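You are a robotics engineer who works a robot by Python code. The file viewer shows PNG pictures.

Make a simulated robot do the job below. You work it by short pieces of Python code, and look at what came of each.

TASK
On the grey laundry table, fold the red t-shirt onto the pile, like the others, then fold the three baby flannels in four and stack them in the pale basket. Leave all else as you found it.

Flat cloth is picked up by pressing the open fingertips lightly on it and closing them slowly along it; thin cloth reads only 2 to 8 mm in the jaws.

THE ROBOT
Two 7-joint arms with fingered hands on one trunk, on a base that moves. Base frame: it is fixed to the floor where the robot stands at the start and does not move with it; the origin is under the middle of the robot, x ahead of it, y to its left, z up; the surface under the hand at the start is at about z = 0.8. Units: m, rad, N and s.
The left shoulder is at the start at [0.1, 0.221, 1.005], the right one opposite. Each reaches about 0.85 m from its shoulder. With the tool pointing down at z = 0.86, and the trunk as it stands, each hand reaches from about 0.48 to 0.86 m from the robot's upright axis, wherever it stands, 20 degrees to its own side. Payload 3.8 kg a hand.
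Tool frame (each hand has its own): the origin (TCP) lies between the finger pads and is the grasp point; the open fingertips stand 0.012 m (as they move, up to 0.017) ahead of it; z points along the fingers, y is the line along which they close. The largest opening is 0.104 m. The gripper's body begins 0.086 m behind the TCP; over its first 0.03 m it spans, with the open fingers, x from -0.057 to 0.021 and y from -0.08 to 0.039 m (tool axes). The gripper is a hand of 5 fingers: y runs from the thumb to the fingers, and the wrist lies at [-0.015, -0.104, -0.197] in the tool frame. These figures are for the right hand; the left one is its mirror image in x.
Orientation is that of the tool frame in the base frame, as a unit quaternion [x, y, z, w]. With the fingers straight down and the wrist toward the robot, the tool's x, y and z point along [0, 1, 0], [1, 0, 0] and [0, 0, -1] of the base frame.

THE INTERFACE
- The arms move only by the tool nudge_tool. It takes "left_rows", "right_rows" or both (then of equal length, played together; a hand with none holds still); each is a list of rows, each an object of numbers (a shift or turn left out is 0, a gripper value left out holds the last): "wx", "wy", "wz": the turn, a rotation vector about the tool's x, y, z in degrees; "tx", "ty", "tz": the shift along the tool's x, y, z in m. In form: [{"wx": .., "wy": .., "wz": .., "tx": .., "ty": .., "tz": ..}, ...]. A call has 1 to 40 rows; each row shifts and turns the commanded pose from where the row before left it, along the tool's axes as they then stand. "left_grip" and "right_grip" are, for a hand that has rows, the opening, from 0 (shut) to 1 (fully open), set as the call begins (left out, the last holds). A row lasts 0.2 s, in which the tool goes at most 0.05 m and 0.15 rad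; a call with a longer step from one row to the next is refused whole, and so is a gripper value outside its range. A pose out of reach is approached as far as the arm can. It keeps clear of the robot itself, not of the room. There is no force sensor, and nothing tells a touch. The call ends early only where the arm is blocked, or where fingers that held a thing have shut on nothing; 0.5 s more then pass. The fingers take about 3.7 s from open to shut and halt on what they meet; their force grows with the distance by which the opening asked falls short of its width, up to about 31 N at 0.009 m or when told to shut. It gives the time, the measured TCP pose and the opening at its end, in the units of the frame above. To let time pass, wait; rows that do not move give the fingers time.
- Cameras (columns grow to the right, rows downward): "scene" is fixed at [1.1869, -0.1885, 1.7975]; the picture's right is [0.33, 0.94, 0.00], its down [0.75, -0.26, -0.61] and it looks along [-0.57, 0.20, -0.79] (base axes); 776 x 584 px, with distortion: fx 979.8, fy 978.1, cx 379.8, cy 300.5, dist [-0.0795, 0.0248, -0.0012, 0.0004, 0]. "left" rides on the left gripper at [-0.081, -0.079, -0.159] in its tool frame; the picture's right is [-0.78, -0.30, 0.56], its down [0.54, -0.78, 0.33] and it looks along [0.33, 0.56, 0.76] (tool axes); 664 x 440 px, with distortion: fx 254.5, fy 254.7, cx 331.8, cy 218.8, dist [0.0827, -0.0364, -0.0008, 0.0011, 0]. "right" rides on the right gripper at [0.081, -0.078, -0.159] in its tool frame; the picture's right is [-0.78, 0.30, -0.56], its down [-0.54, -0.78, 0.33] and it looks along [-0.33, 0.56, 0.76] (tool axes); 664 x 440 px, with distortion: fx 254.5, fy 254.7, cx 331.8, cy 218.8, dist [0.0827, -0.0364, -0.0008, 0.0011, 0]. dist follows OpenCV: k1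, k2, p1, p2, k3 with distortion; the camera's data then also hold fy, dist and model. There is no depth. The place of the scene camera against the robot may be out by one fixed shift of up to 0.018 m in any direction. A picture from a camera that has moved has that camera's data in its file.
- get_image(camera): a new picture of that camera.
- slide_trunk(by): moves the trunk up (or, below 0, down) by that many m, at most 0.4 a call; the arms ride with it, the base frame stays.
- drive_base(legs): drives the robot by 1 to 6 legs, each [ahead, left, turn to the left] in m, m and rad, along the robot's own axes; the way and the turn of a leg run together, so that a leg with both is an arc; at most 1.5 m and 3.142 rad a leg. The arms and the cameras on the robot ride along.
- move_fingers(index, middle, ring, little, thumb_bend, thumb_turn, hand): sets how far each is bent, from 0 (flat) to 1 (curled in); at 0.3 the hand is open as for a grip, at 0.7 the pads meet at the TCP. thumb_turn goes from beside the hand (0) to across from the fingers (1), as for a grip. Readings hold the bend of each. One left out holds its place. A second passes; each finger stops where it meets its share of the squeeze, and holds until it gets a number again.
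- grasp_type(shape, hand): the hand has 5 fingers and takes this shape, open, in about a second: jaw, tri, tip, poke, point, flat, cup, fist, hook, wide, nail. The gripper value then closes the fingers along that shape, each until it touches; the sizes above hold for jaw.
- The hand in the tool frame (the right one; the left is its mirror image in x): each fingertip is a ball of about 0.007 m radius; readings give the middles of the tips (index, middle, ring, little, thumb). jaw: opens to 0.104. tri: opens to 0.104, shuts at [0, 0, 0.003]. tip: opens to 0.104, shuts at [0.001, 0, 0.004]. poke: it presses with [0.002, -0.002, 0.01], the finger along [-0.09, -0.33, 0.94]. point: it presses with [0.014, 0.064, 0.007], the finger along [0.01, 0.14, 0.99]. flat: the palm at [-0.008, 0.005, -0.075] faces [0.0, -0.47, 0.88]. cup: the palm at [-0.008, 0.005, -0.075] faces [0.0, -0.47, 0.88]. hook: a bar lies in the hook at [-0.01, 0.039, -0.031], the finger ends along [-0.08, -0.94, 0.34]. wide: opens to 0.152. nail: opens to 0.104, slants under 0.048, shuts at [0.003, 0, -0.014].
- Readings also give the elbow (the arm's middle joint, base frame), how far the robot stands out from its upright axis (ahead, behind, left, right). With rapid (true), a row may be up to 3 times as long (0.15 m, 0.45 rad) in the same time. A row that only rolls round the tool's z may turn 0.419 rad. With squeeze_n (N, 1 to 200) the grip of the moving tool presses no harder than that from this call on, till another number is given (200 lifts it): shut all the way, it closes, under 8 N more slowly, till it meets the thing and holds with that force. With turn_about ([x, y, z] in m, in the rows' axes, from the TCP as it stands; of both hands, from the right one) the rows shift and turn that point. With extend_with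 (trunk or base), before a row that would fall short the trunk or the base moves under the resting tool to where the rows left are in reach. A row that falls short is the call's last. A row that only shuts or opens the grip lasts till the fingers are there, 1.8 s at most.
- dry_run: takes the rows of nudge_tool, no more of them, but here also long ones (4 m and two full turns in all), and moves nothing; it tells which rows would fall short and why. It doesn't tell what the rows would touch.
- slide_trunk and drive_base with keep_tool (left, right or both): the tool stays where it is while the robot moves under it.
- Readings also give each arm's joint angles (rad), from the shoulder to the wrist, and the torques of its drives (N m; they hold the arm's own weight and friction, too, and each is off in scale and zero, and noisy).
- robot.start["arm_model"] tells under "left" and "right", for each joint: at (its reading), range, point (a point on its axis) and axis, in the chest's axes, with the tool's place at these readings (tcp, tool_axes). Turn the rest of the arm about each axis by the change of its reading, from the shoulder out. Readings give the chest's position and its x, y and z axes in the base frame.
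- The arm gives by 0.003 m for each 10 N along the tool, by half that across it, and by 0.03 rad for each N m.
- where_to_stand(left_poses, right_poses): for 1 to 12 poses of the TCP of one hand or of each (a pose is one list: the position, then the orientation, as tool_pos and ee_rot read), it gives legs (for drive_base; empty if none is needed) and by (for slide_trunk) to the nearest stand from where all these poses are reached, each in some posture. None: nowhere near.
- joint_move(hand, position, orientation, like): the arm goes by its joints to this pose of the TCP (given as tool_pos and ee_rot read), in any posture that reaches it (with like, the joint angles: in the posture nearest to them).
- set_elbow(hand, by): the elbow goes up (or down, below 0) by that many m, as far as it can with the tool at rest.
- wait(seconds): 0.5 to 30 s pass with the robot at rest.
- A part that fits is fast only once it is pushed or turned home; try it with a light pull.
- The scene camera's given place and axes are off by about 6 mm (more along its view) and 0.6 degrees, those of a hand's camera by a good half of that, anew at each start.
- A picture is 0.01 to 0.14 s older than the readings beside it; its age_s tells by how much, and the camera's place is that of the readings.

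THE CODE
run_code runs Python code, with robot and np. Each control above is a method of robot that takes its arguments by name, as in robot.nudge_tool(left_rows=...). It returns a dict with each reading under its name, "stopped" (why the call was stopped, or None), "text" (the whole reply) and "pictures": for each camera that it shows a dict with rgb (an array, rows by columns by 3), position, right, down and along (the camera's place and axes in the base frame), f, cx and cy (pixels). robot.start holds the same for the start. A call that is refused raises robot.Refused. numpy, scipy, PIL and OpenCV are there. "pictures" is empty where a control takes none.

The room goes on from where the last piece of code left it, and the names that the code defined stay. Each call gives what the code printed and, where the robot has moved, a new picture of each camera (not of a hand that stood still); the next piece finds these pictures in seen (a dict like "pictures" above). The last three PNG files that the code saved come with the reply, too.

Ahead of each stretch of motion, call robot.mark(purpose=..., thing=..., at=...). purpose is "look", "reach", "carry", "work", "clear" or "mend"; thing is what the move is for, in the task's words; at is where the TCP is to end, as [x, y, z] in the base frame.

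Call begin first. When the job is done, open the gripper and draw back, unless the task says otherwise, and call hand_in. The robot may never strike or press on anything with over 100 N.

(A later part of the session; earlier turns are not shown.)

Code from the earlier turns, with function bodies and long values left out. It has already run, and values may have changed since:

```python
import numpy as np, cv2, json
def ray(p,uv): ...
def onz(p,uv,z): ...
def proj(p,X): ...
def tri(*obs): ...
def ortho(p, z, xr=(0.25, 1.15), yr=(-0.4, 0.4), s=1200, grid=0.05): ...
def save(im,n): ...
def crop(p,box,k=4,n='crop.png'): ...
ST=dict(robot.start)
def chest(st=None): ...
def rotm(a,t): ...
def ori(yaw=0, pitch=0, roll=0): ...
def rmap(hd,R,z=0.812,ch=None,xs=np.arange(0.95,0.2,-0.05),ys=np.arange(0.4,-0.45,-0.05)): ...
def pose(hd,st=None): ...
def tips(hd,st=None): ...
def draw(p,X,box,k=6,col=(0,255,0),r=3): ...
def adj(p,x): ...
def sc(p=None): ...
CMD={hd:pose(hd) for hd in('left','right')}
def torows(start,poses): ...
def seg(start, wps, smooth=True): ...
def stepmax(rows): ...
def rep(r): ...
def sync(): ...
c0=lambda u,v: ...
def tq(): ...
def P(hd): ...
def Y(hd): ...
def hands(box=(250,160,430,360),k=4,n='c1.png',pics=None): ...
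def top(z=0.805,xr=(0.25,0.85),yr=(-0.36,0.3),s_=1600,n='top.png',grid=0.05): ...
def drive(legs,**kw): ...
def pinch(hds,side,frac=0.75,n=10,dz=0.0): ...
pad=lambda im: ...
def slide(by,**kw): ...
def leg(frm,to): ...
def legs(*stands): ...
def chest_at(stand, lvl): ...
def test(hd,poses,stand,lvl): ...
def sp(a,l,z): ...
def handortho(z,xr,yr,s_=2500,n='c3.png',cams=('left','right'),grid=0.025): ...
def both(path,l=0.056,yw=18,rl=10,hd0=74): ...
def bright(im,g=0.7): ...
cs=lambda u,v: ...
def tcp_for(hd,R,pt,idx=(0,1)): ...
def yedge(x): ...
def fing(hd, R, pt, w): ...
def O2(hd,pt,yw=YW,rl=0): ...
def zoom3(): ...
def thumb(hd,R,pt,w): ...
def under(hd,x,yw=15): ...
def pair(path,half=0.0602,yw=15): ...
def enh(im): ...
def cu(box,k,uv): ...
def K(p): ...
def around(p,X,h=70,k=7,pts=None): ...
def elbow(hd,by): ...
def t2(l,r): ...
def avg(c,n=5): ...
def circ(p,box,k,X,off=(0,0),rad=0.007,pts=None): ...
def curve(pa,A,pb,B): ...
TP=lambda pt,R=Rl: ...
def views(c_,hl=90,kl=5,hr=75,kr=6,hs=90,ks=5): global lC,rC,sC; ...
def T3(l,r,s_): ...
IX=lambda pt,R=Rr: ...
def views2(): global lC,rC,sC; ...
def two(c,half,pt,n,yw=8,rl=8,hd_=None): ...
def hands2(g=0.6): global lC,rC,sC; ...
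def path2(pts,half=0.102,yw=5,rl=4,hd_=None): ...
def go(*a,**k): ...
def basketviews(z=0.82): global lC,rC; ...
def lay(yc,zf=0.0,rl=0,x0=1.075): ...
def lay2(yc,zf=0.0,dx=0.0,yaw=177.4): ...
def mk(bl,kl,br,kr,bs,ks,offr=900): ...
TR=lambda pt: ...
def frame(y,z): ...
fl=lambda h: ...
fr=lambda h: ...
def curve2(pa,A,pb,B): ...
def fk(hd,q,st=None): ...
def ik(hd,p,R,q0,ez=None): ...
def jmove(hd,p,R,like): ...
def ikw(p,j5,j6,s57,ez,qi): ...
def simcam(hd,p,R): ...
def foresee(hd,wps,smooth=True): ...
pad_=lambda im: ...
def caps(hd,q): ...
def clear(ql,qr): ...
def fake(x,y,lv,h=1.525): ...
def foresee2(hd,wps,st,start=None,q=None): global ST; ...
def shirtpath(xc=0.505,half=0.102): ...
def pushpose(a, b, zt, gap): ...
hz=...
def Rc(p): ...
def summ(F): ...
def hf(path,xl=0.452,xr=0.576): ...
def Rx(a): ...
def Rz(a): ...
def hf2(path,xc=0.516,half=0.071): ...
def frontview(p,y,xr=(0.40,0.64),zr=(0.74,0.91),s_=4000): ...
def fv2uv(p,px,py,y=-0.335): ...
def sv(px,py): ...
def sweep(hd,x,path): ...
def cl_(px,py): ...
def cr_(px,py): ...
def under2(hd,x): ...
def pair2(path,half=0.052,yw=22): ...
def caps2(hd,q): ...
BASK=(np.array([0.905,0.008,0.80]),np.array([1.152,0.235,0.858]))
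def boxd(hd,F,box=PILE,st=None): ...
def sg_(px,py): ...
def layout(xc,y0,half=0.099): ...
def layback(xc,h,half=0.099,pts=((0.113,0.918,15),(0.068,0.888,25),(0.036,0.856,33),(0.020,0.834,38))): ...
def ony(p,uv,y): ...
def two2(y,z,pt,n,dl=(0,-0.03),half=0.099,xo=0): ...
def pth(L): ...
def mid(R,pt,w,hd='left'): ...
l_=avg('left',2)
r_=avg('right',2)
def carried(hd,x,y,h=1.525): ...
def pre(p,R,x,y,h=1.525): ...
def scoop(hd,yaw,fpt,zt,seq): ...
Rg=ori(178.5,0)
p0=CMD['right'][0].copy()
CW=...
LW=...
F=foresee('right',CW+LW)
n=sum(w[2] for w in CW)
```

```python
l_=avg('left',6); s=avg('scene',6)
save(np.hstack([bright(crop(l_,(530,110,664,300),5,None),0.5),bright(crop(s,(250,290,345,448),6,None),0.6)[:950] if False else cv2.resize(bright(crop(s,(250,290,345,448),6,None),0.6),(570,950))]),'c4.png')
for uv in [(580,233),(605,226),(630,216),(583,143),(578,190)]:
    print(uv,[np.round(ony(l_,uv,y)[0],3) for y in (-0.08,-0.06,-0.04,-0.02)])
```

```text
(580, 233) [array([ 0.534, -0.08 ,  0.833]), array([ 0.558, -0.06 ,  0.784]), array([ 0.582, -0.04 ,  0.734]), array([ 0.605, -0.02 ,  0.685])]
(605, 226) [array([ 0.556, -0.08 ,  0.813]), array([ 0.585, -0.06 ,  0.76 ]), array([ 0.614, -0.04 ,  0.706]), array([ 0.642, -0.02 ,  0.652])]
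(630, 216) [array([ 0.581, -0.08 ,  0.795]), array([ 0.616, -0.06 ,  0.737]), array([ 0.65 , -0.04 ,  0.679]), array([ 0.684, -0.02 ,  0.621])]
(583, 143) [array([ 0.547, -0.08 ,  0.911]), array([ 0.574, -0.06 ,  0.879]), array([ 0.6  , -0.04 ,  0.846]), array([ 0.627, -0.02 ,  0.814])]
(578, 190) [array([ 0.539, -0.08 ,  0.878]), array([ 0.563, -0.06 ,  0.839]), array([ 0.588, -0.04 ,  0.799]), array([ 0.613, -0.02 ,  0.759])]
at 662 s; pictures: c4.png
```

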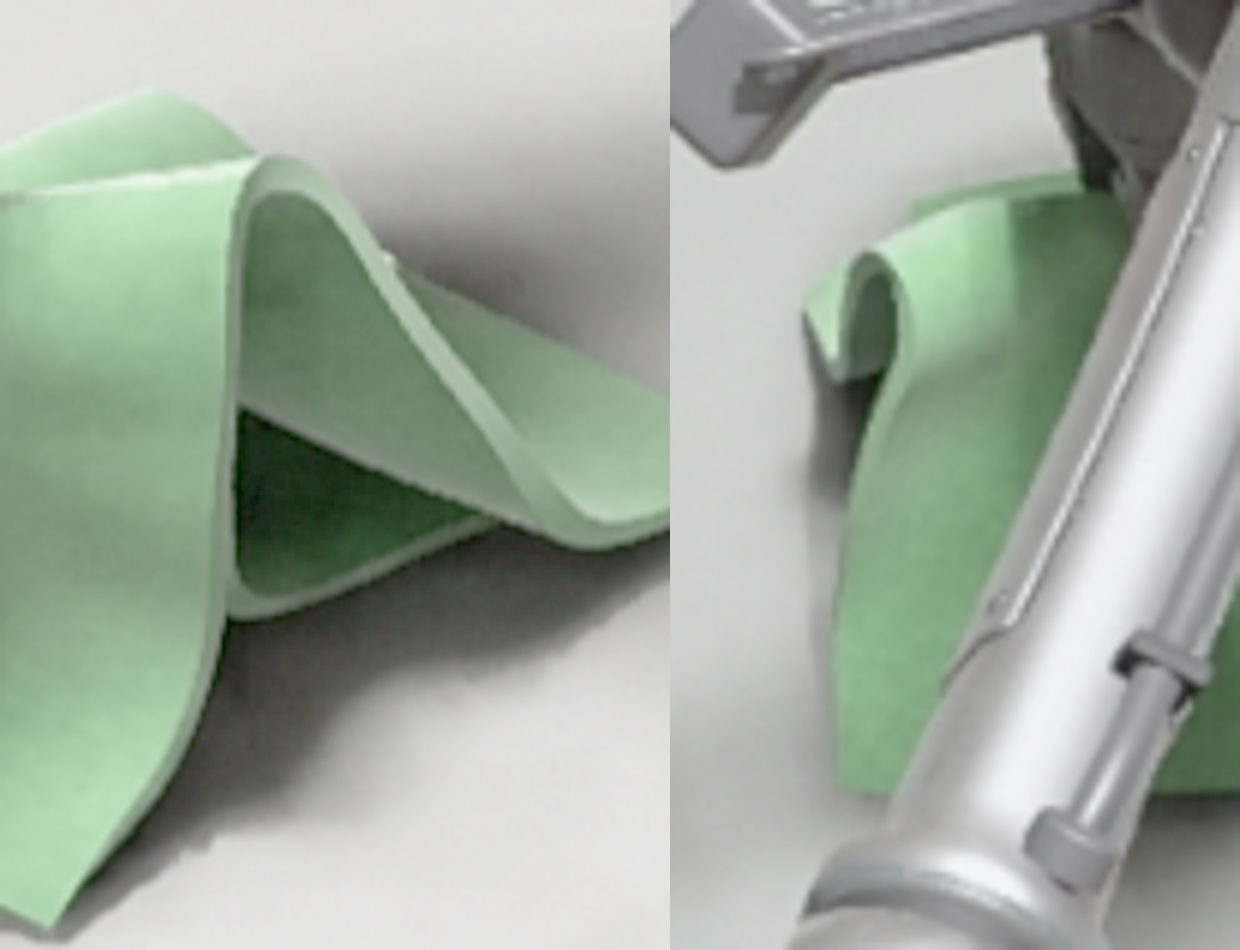

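```python
r=go(right=[(np.array([0.555,-0.018,0.968]),ori(175,1),6)])
l_=avg('left',3); r_=avg('right',3)
save(np.hstack([bright(crop(l_,(400,20,664,284),4,None),0.6),bright(crop(r_,(134,130,398,394),4,None),0.6)]),'c4.png')
```

```text
t 663.8 stopped None base [0.6729, -0.5273, 1.523]
  left [ 0.393 -0.025  0.93 ] dev mm [ 0.8  1.1 -0.8] deg [-0.  0.  0.] w 0.0313 [0.58, 0.58, 0.58, 0.58, 0.57, 1.0]
  right [ 0.556 -0.017  0.967] dev mm [ 0.8  1.5 -0.6] deg [-0.1 -0.3  0.2] w 0.0 [0.7, 0.71, 0.71, 0.72, 0.67, 1.0]
at 665 s; pictures: scene, right
```

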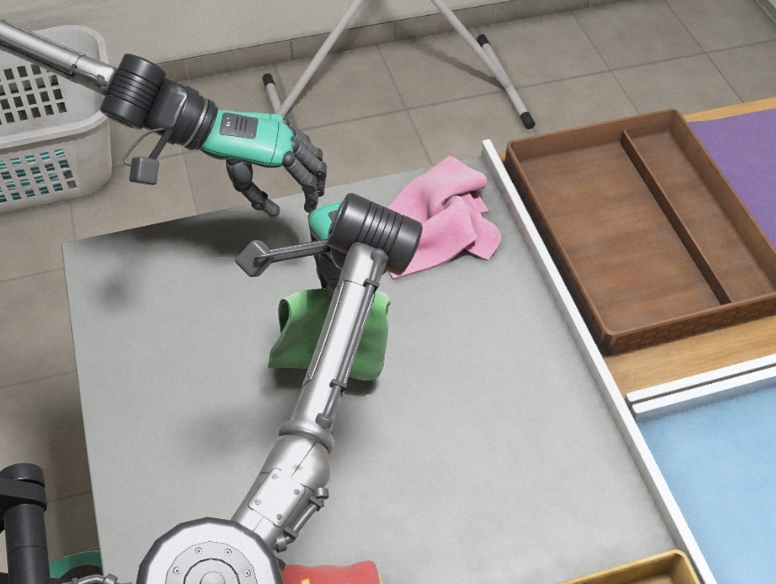

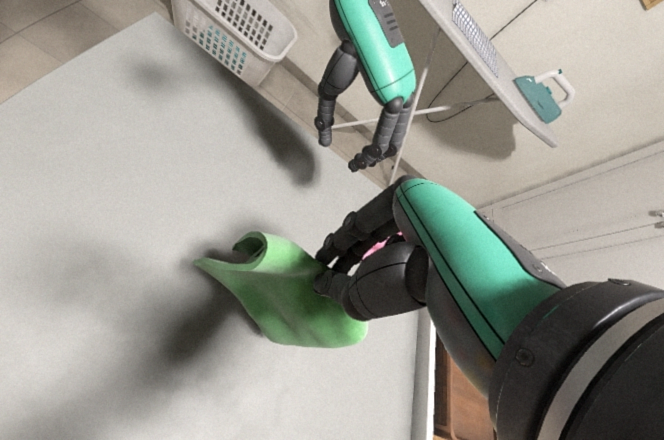

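View /workdir/runs/start0/c4.png

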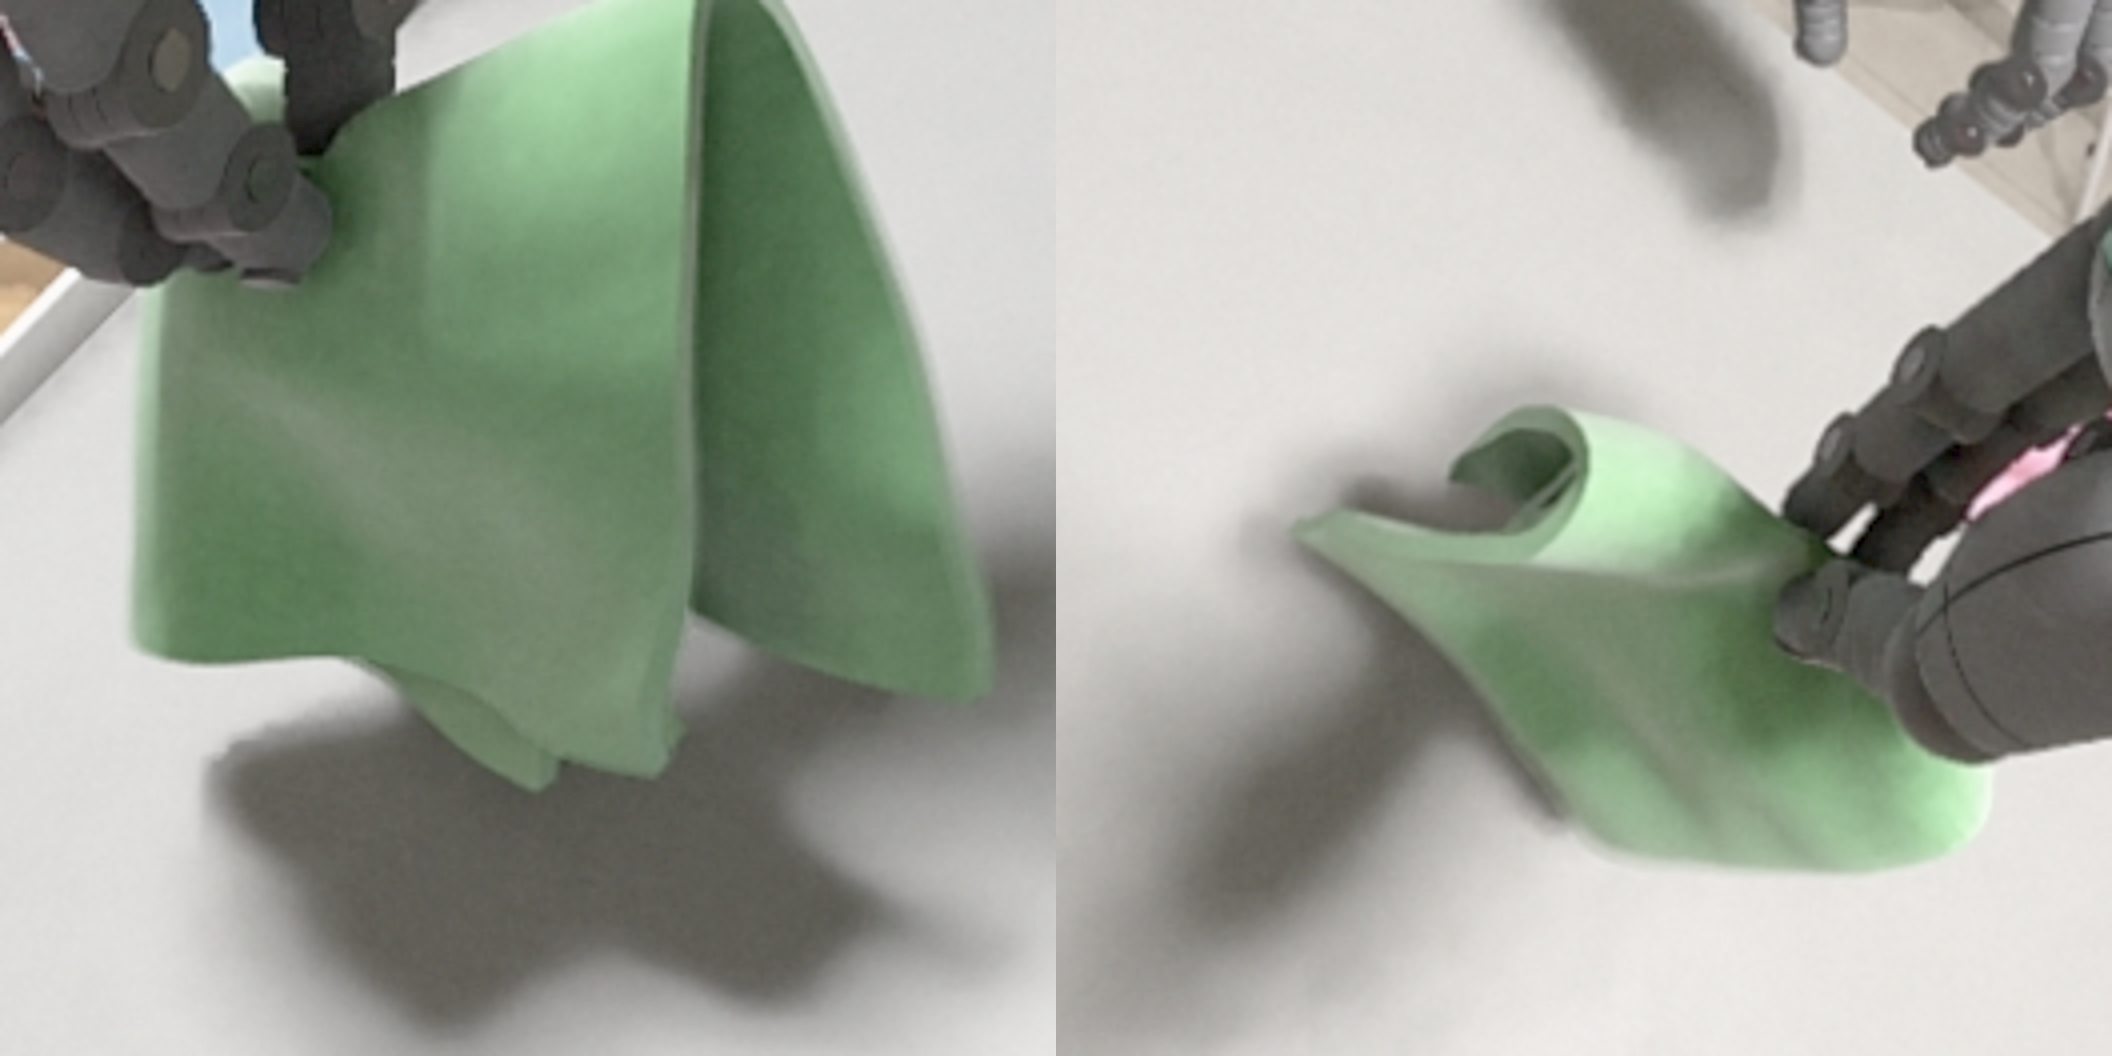

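```python
s=avg('scene',3)
for nm,o in [('thumb outer corner',[(l_,(644,193)),(r_,(194,262)),(s,(269,367))]),('finger outer corner',[(l_,(565,213)),(r_,(232.5,249))]),('hem arch',[(l_,(585,14)),(r_,(266,243)),(s,(283,300))])]:
    X=tri(*o); print(nm,X)
save(np.hstack([bright(crop(s,(240,260,420,400),5,None),0.6)]),'c2.png')
print(P('right'))
```

```text
thumb outer corner (array([ 0.561, -0.1  ,  0.86 ]), [0.0015, 0.0036, 0.0047])
finger outer corner (array([ 0.535, -0.072,  0.852]), [0.0006, 0.0006])
hem arch (array([ 0.563, -0.075,  0.975]), [0.0019, 0.0058, 0.0049])
[ 0.555 -0.018  0.968]
at 665 s; pictures: c2.png
```

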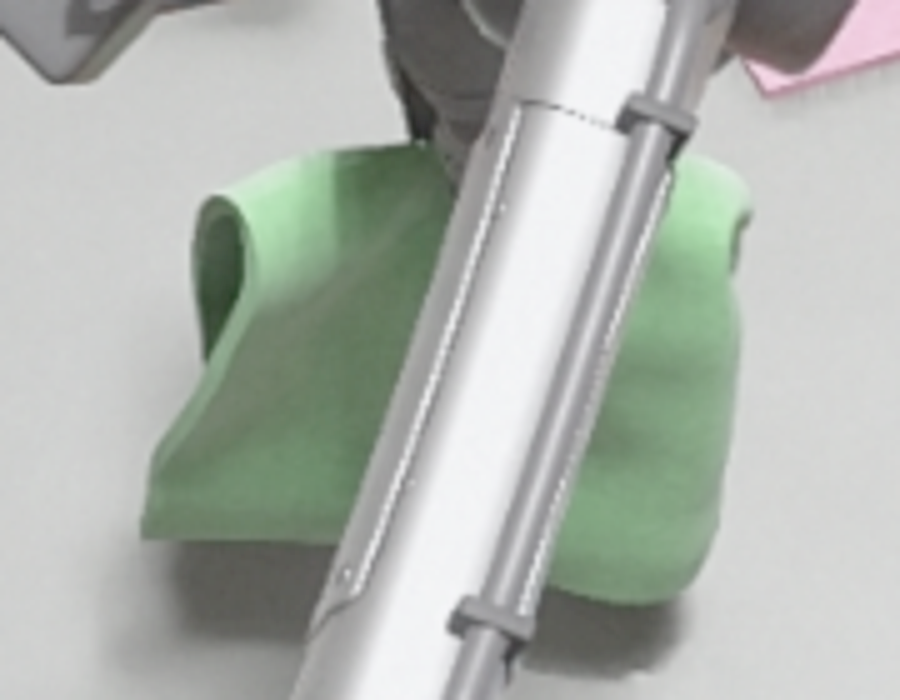

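```python
robot.mark(purpose='carry',thing='green flannel',at=[1.012,0.062,0.868])
CW=[(np.array([0.68,0.03,1.008]),ori(152,8),6),(np.array([0.86,0.10,1.015]),ori(117,19),7),(np.array([0.995,0.16,1.003]),ori(91,30),7),(np.array([1.017,0.178,0.98]),ori(87.4,35),4)]
F=foresee('right',CW); print(summ(F),boxd('right',F))
r=go(right=CW)
print(ST['right_elbow'],ST['right_joint angles'])
robot.wait(seconds=0.5)
r_=avg('right',3)
save(np.hstack([bright(crop(r_,(100,150,420,440),4,None),0.7)]),'c4.png')
```

```text
ez 1.098 err 0.000 q4max 1.62 q6 -1.05..-0.50 q1 1.06..1.45 0.158
t 671.1 stopped None base [0.6729, -0.5273, 1.523]
  left [ 0.394 -0.025  0.93 ] dev mm [ 0.9  1.1 -0.8] deg [-0.  0.  0.] w 0.0313 [0.58, 0.58, 0.58, 0.58, 0.57, 1.0]
  right [1.018 0.18  0.98 ] dev mm [ 1.4  1.8 -0.4] deg [0.1 0.  0.2] w 0.0 [0.7, 0.68, 0.72, 0.72, 0.68, 1.0]
[1.1159, -0.3351, 1.104] [1.098, 0.888, -1.087, 1.379, 0.291, -0.489, 1.012]
at 672 s; pictures: scene, right, c4.png
```

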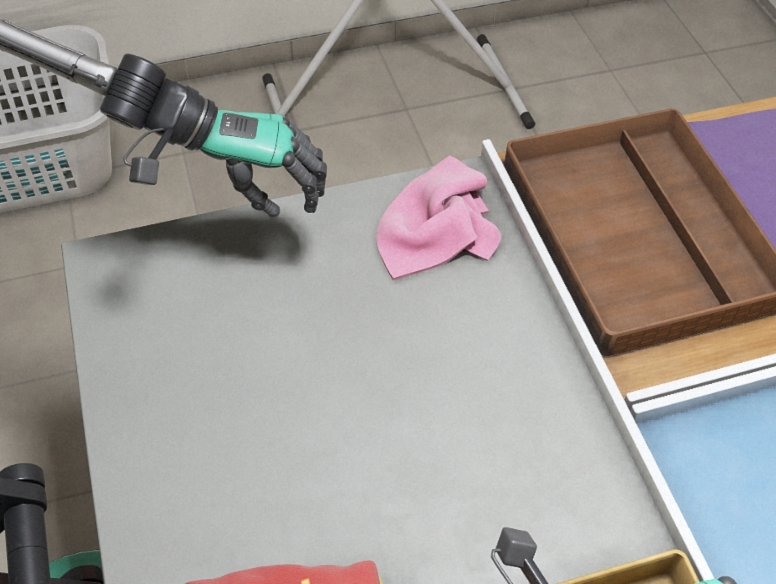

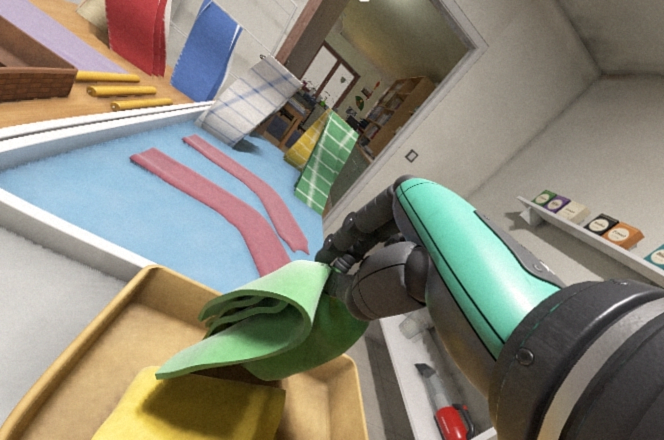

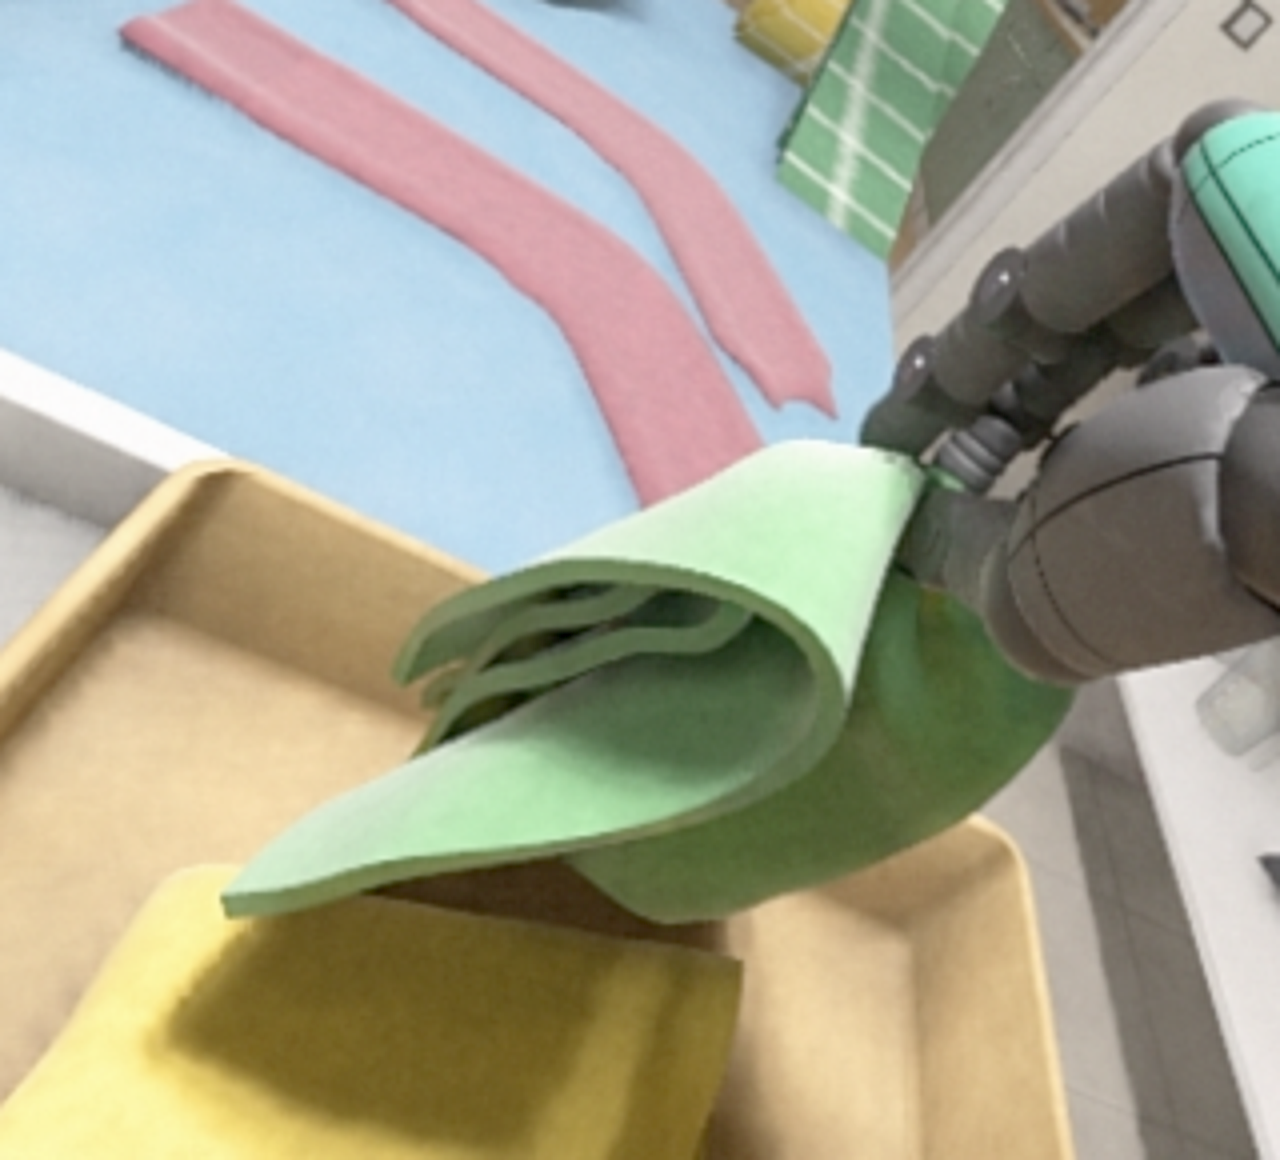

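```python
for nm,uv,zs in [('thumb corner',(157,376),(0.86,0.875,0.89)),('finger corner',(200,319),(0.86,0.875,0.89)),('fold low',(265,380),(0.85,0.865,0.88)),('yellow far right',(285,390),(0.82,)),('yellow far left',(145,368),(0.825,)),('rim far left',(155,267),(0.857,)),('rim far right',(350,356),(0.857,))]:
    print(nm,[np.round(onz(r_,uv,z)[0],3) for z in zs])
save(ortho(r_,0.822,(0.88,1.18),(0.0,0.28),2800,0.025),'c3.png')
```

```text
thumb corner [array([0.961, 0.147, 0.86 ]), array([0.959, 0.138, 0.875]), array([0.956, 0.13 , 0.89 ])]
finger corner [array([0.972, 0.199, 0.86 ]), array([0.969, 0.186, 0.875]), array([0.966, 0.174, 0.89 ])]
fold low [array([1.047, 0.173, 0.85 ]), array([1.039, 0.163, 0.865]), array([1.031, 0.153, 0.88 ])]
yellow far right [array([1.088, 0.19 , 0.82 ])]
yellow far left [array([0.955, 0.171, 0.825])]
rim far left [array([0.918, 0.236, 0.857])]
rim far right [array([1.156, 0.229, 0.857])]
at 672 s; pictures: c3.png
```

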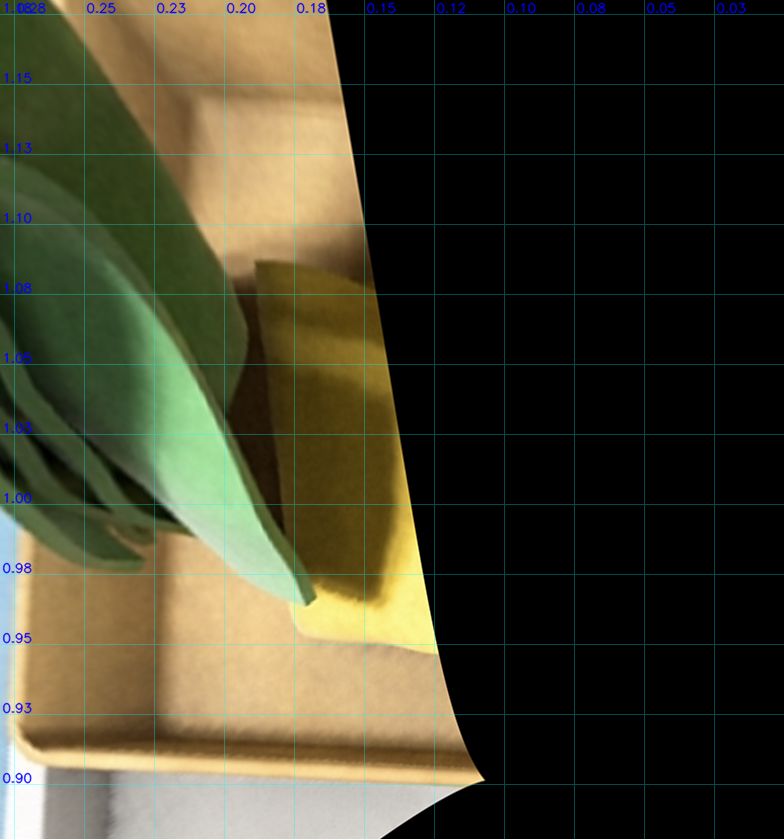

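```python
W=[(np.array([1.02,0.198,0.958]),ori(87.4,30),3),(np.array([1.02,0.197,0.94]),ori(87.4,28),2),(np.array([1.019,0.165,0.932]),ori(87.4,30),4),(np.array([1.018,0.145,0.928]),ori(87.4,32),3)]
F=foresee('right',W); print(summ(F),boxd('right',F),boxd('right',F,BASK))
r=go(right=W)
r_=avg('right',3)
save(np.hstack([bright(crop(r_,(100,190,400,440),4,None),0.7)]),'c4.png')
```

```text
ez 1.088 err 0.000 q4max 1.47 q6 -0.50..-0.46 q1 0.96..1.19 0.114 0.098
t 675.3 stopped None base [0.6729, -0.5273, 1.523]
  left [ 0.394 -0.025  0.93 ] dev mm [ 0.9  1.1 -0.8] deg [-0.  0.  0.] w 0.0313 [0.58, 0.58, 0.58, 0.58, 0.57, 1.0]
  right [1.019 0.147 0.927] dev mm [ 0.7  1.6 -0.6] deg [0.1 0.1 0. ] w 0.0 [0.7, 0.68, 0.72, 0.72, 0.68, 1.0]
at 676 s; pictures: scene, right, c4.png
```

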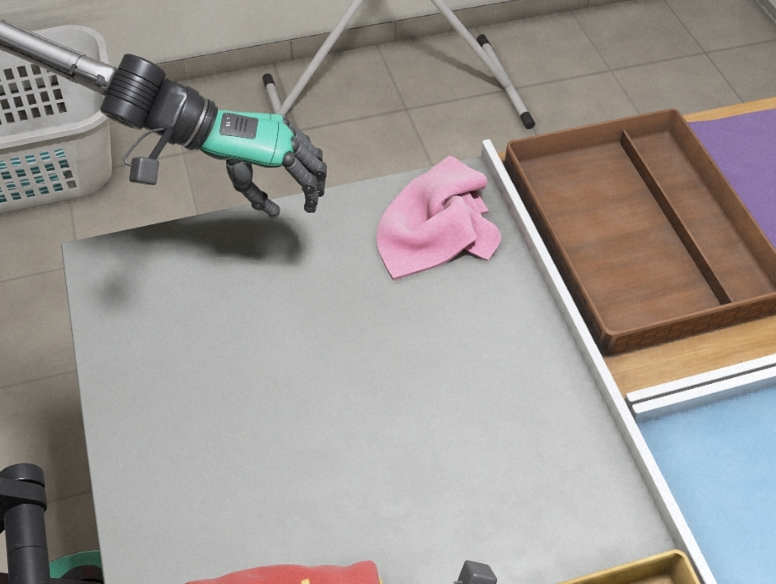

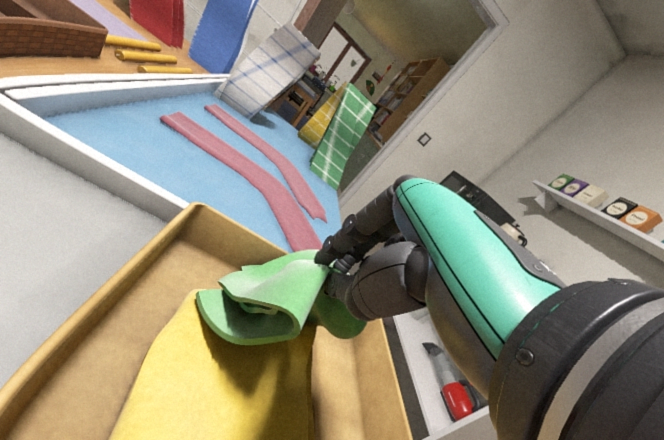

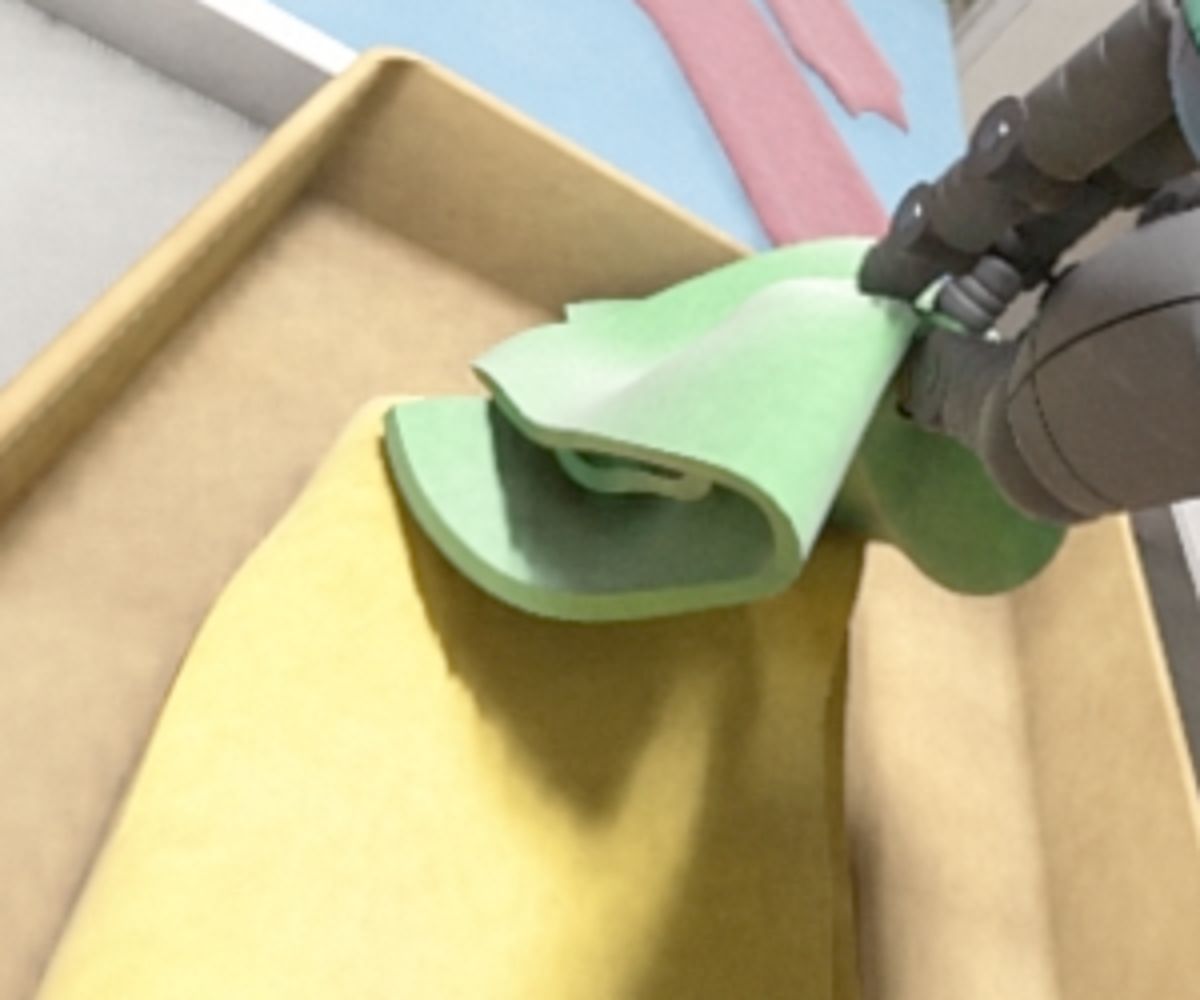

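```python
W=[(np.array([1.016,0.115,0.91]),ori(87.4,35),3),(np.array([1.014,0.088,0.886]),ori(87.4,37),3),(np.array([1.013,0.068,0.870]),ori(87.4,37),4)]
F=foresee('right',W); print(summ(F),boxd('right',F),boxd('right',F,BASK))
r=go(right=W)
r_=avg('right',3)
save(np.hstack([bright(crop(r_,(100,140,420,420),4,None),0.7)]),'c4.png')
save(ortho(r_,0.832,(0.88,1.18),(-0.02,0.28),2800,0.025),'c3.png')
```

```text
ez 1.055 err 0.000 q4max 1.69 q6 -0.51..-0.50 q1 0.52..0.92 0.04 0.036
t 681.5 stopped None base [0.6729, -0.5273, 1.523]
  left [ 0.394 -0.025  0.93 ] dev mm [ 0.9  1.  -0.7] deg [-0.  0.  0.] w 0.0313 [0.58, 0.58, 0.58, 0.58, 0.57, 1.0]
  right [1.014 0.069 0.869] dev mm [ 0.5  1.1 -0.9] deg [ 0.1  0.2 -0.1] w 0.0 [0.7, 0.67, 0.72, 0.72, 0.68, 1.0]
at 682 s; pictures: scene, right, c4.png, c3.png
```

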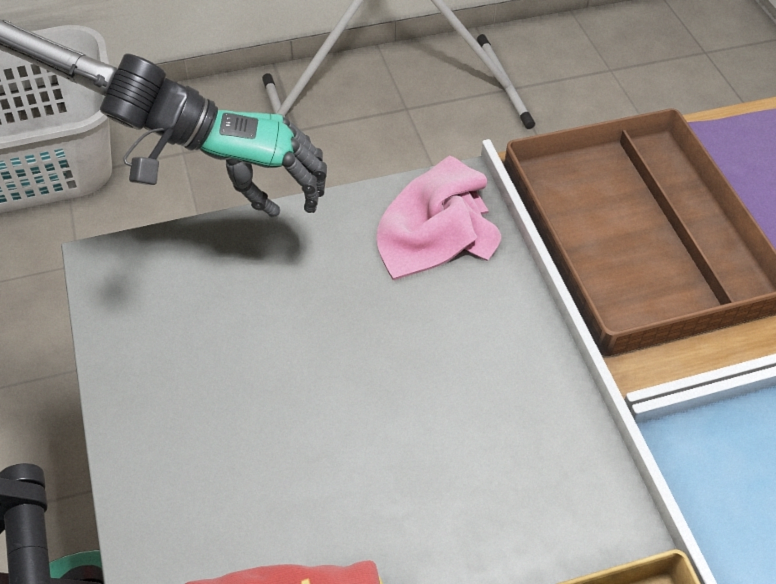

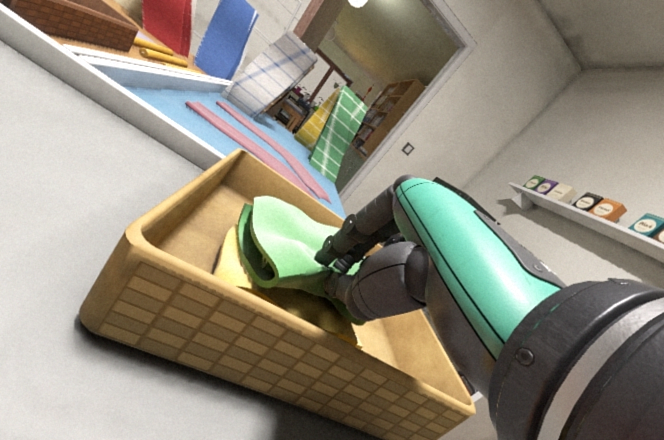

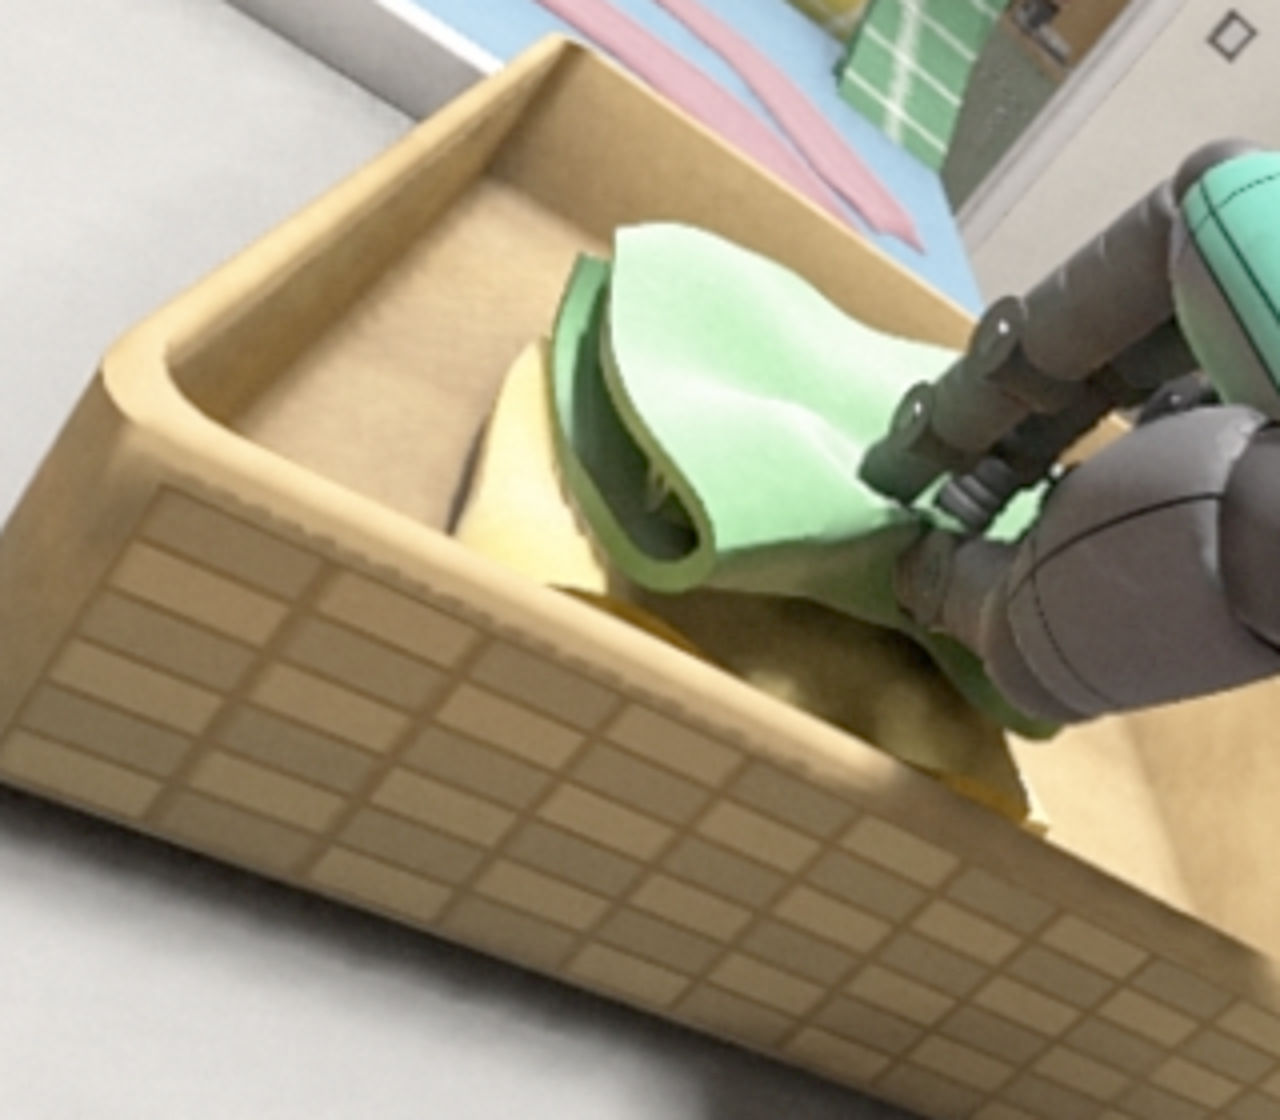

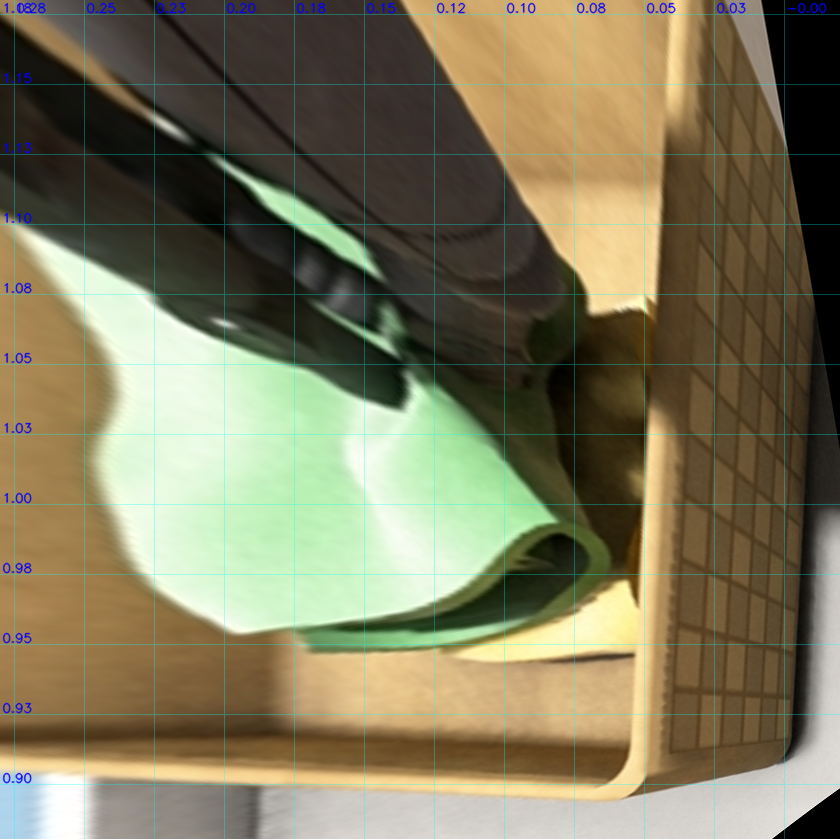

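```python
robot.mark(purpose='clear',thing='green flannel',at=[0.99,0.06,0.97])
p0,R_=CMD['right']; yv=R_[:,1]
W=[(p0+0.013*yv+[0,-0.003,-0.002],R_,5),(p0+0.013*yv+[0,-0.018,0.012],R_,3),(np.array([1.005,0.055,0.925]),ori(89,28),3),(np.array([0.985,0.07,0.975]),ori(92,14),4)]
F=foresee('right',W); print(summ(F),boxd('right',F),boxd('right',F,BASK))
r=go(right=W,rg=0.29)
r_=avg('right',3)
save(np.hstack([bright(crop(r_,(80,140,400,440),4,None),0.7)]),'c4.png')
save(ortho(r_,0.838,(0.88,1.18),(-0.02,0.28),2800,0.025),'c3.png')
```

```text
ez 1.055 err 0.000 q4max 1.85 q6 -0.88..-0.50 q1 0.54..1.09 0.04 0.036
t 687.0 stopped None base [0.6729, -0.5273, 1.523]
  left [ 0.393 -0.025  0.93 ] dev mm [ 0.7  1.  -0.9] deg [-0.  0.  0.] w 0.0313 [0.58, 0.58, 0.58, 0.58, 0.57, 1.0]
  right [0.985 0.071 0.975] dev mm [ 0.3  1.4 -0.4] deg [0.  0.2 0.2] w 0.0316 [0.59, 0.58, 0.58, 0.58, 0.57, 1.0]
at 687 s; pictures: scene, right, c4.png, c3.png
```

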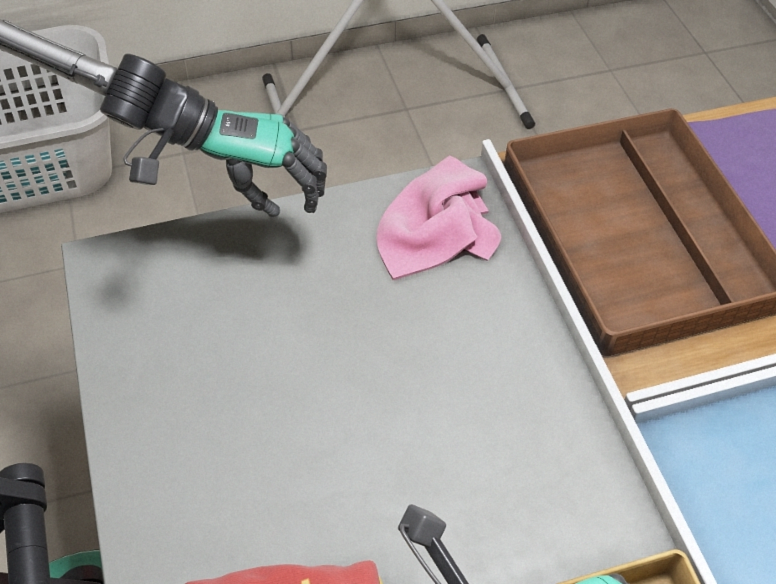

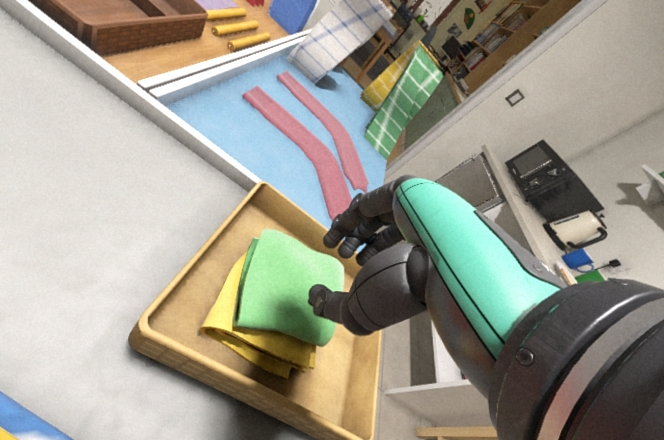

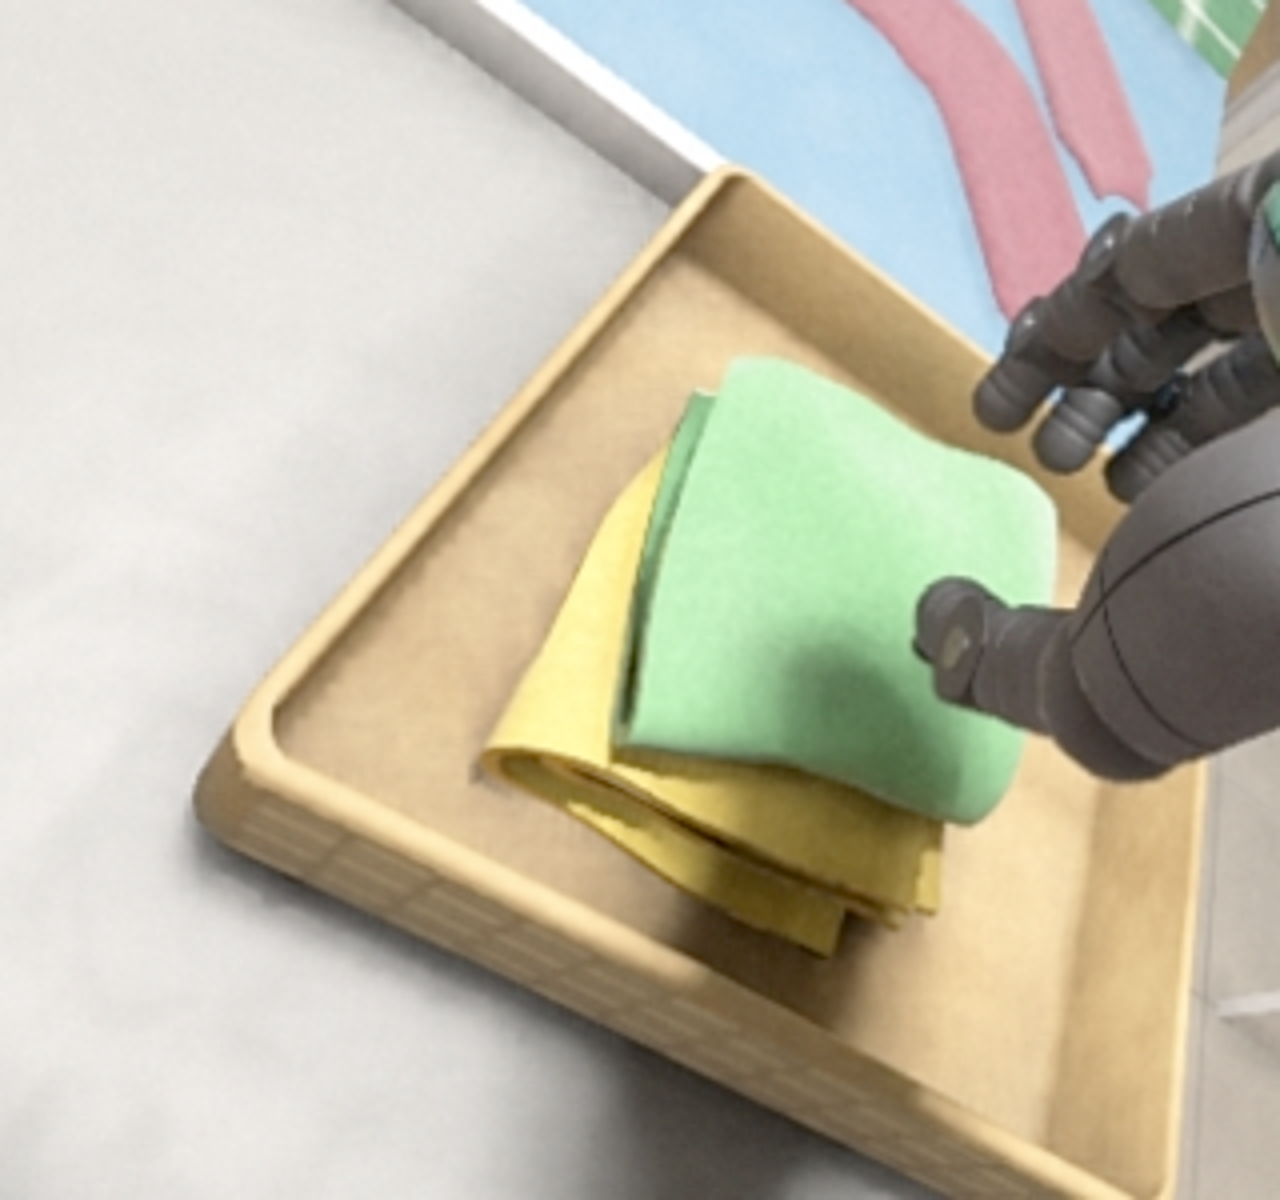

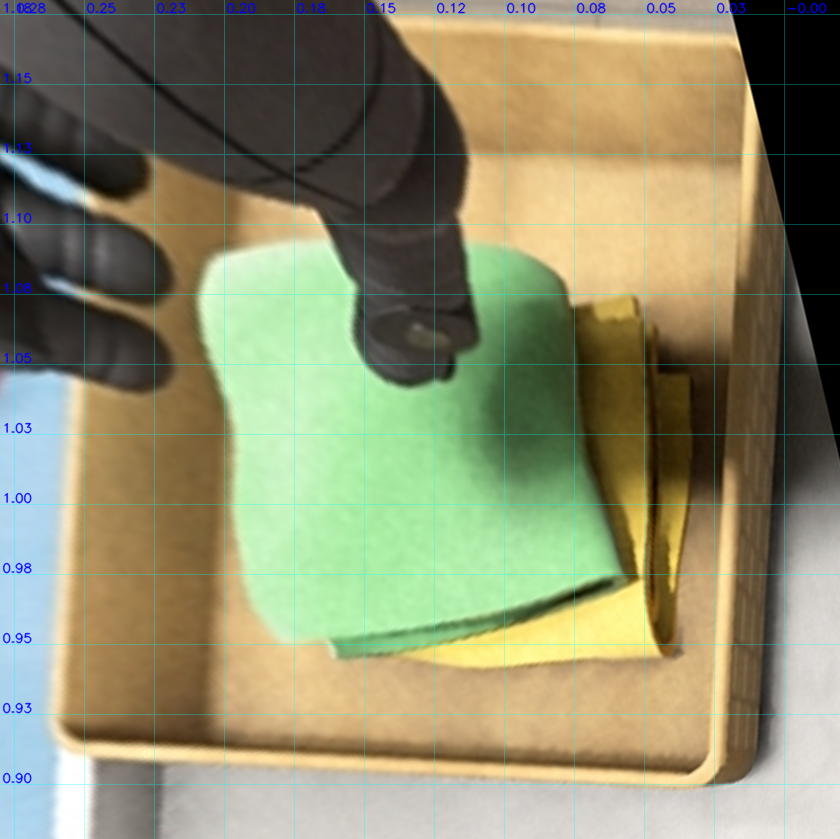

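```python
s=avg('scene',8); l_=avg('left',4)
save(bright(crop(s,(365,140,515,290),7,None),1.3),'c2.png')
save(ortho(s,0.808,(0.22,0.52),(0.03,0.31),3400,0.025),'top.png')
save(bright(crop(l_,(280,170,400,290),7,None),1.2),'c1.png')
```

```text
at 687 s; pictures: c2.png, top.png, c1.png
```

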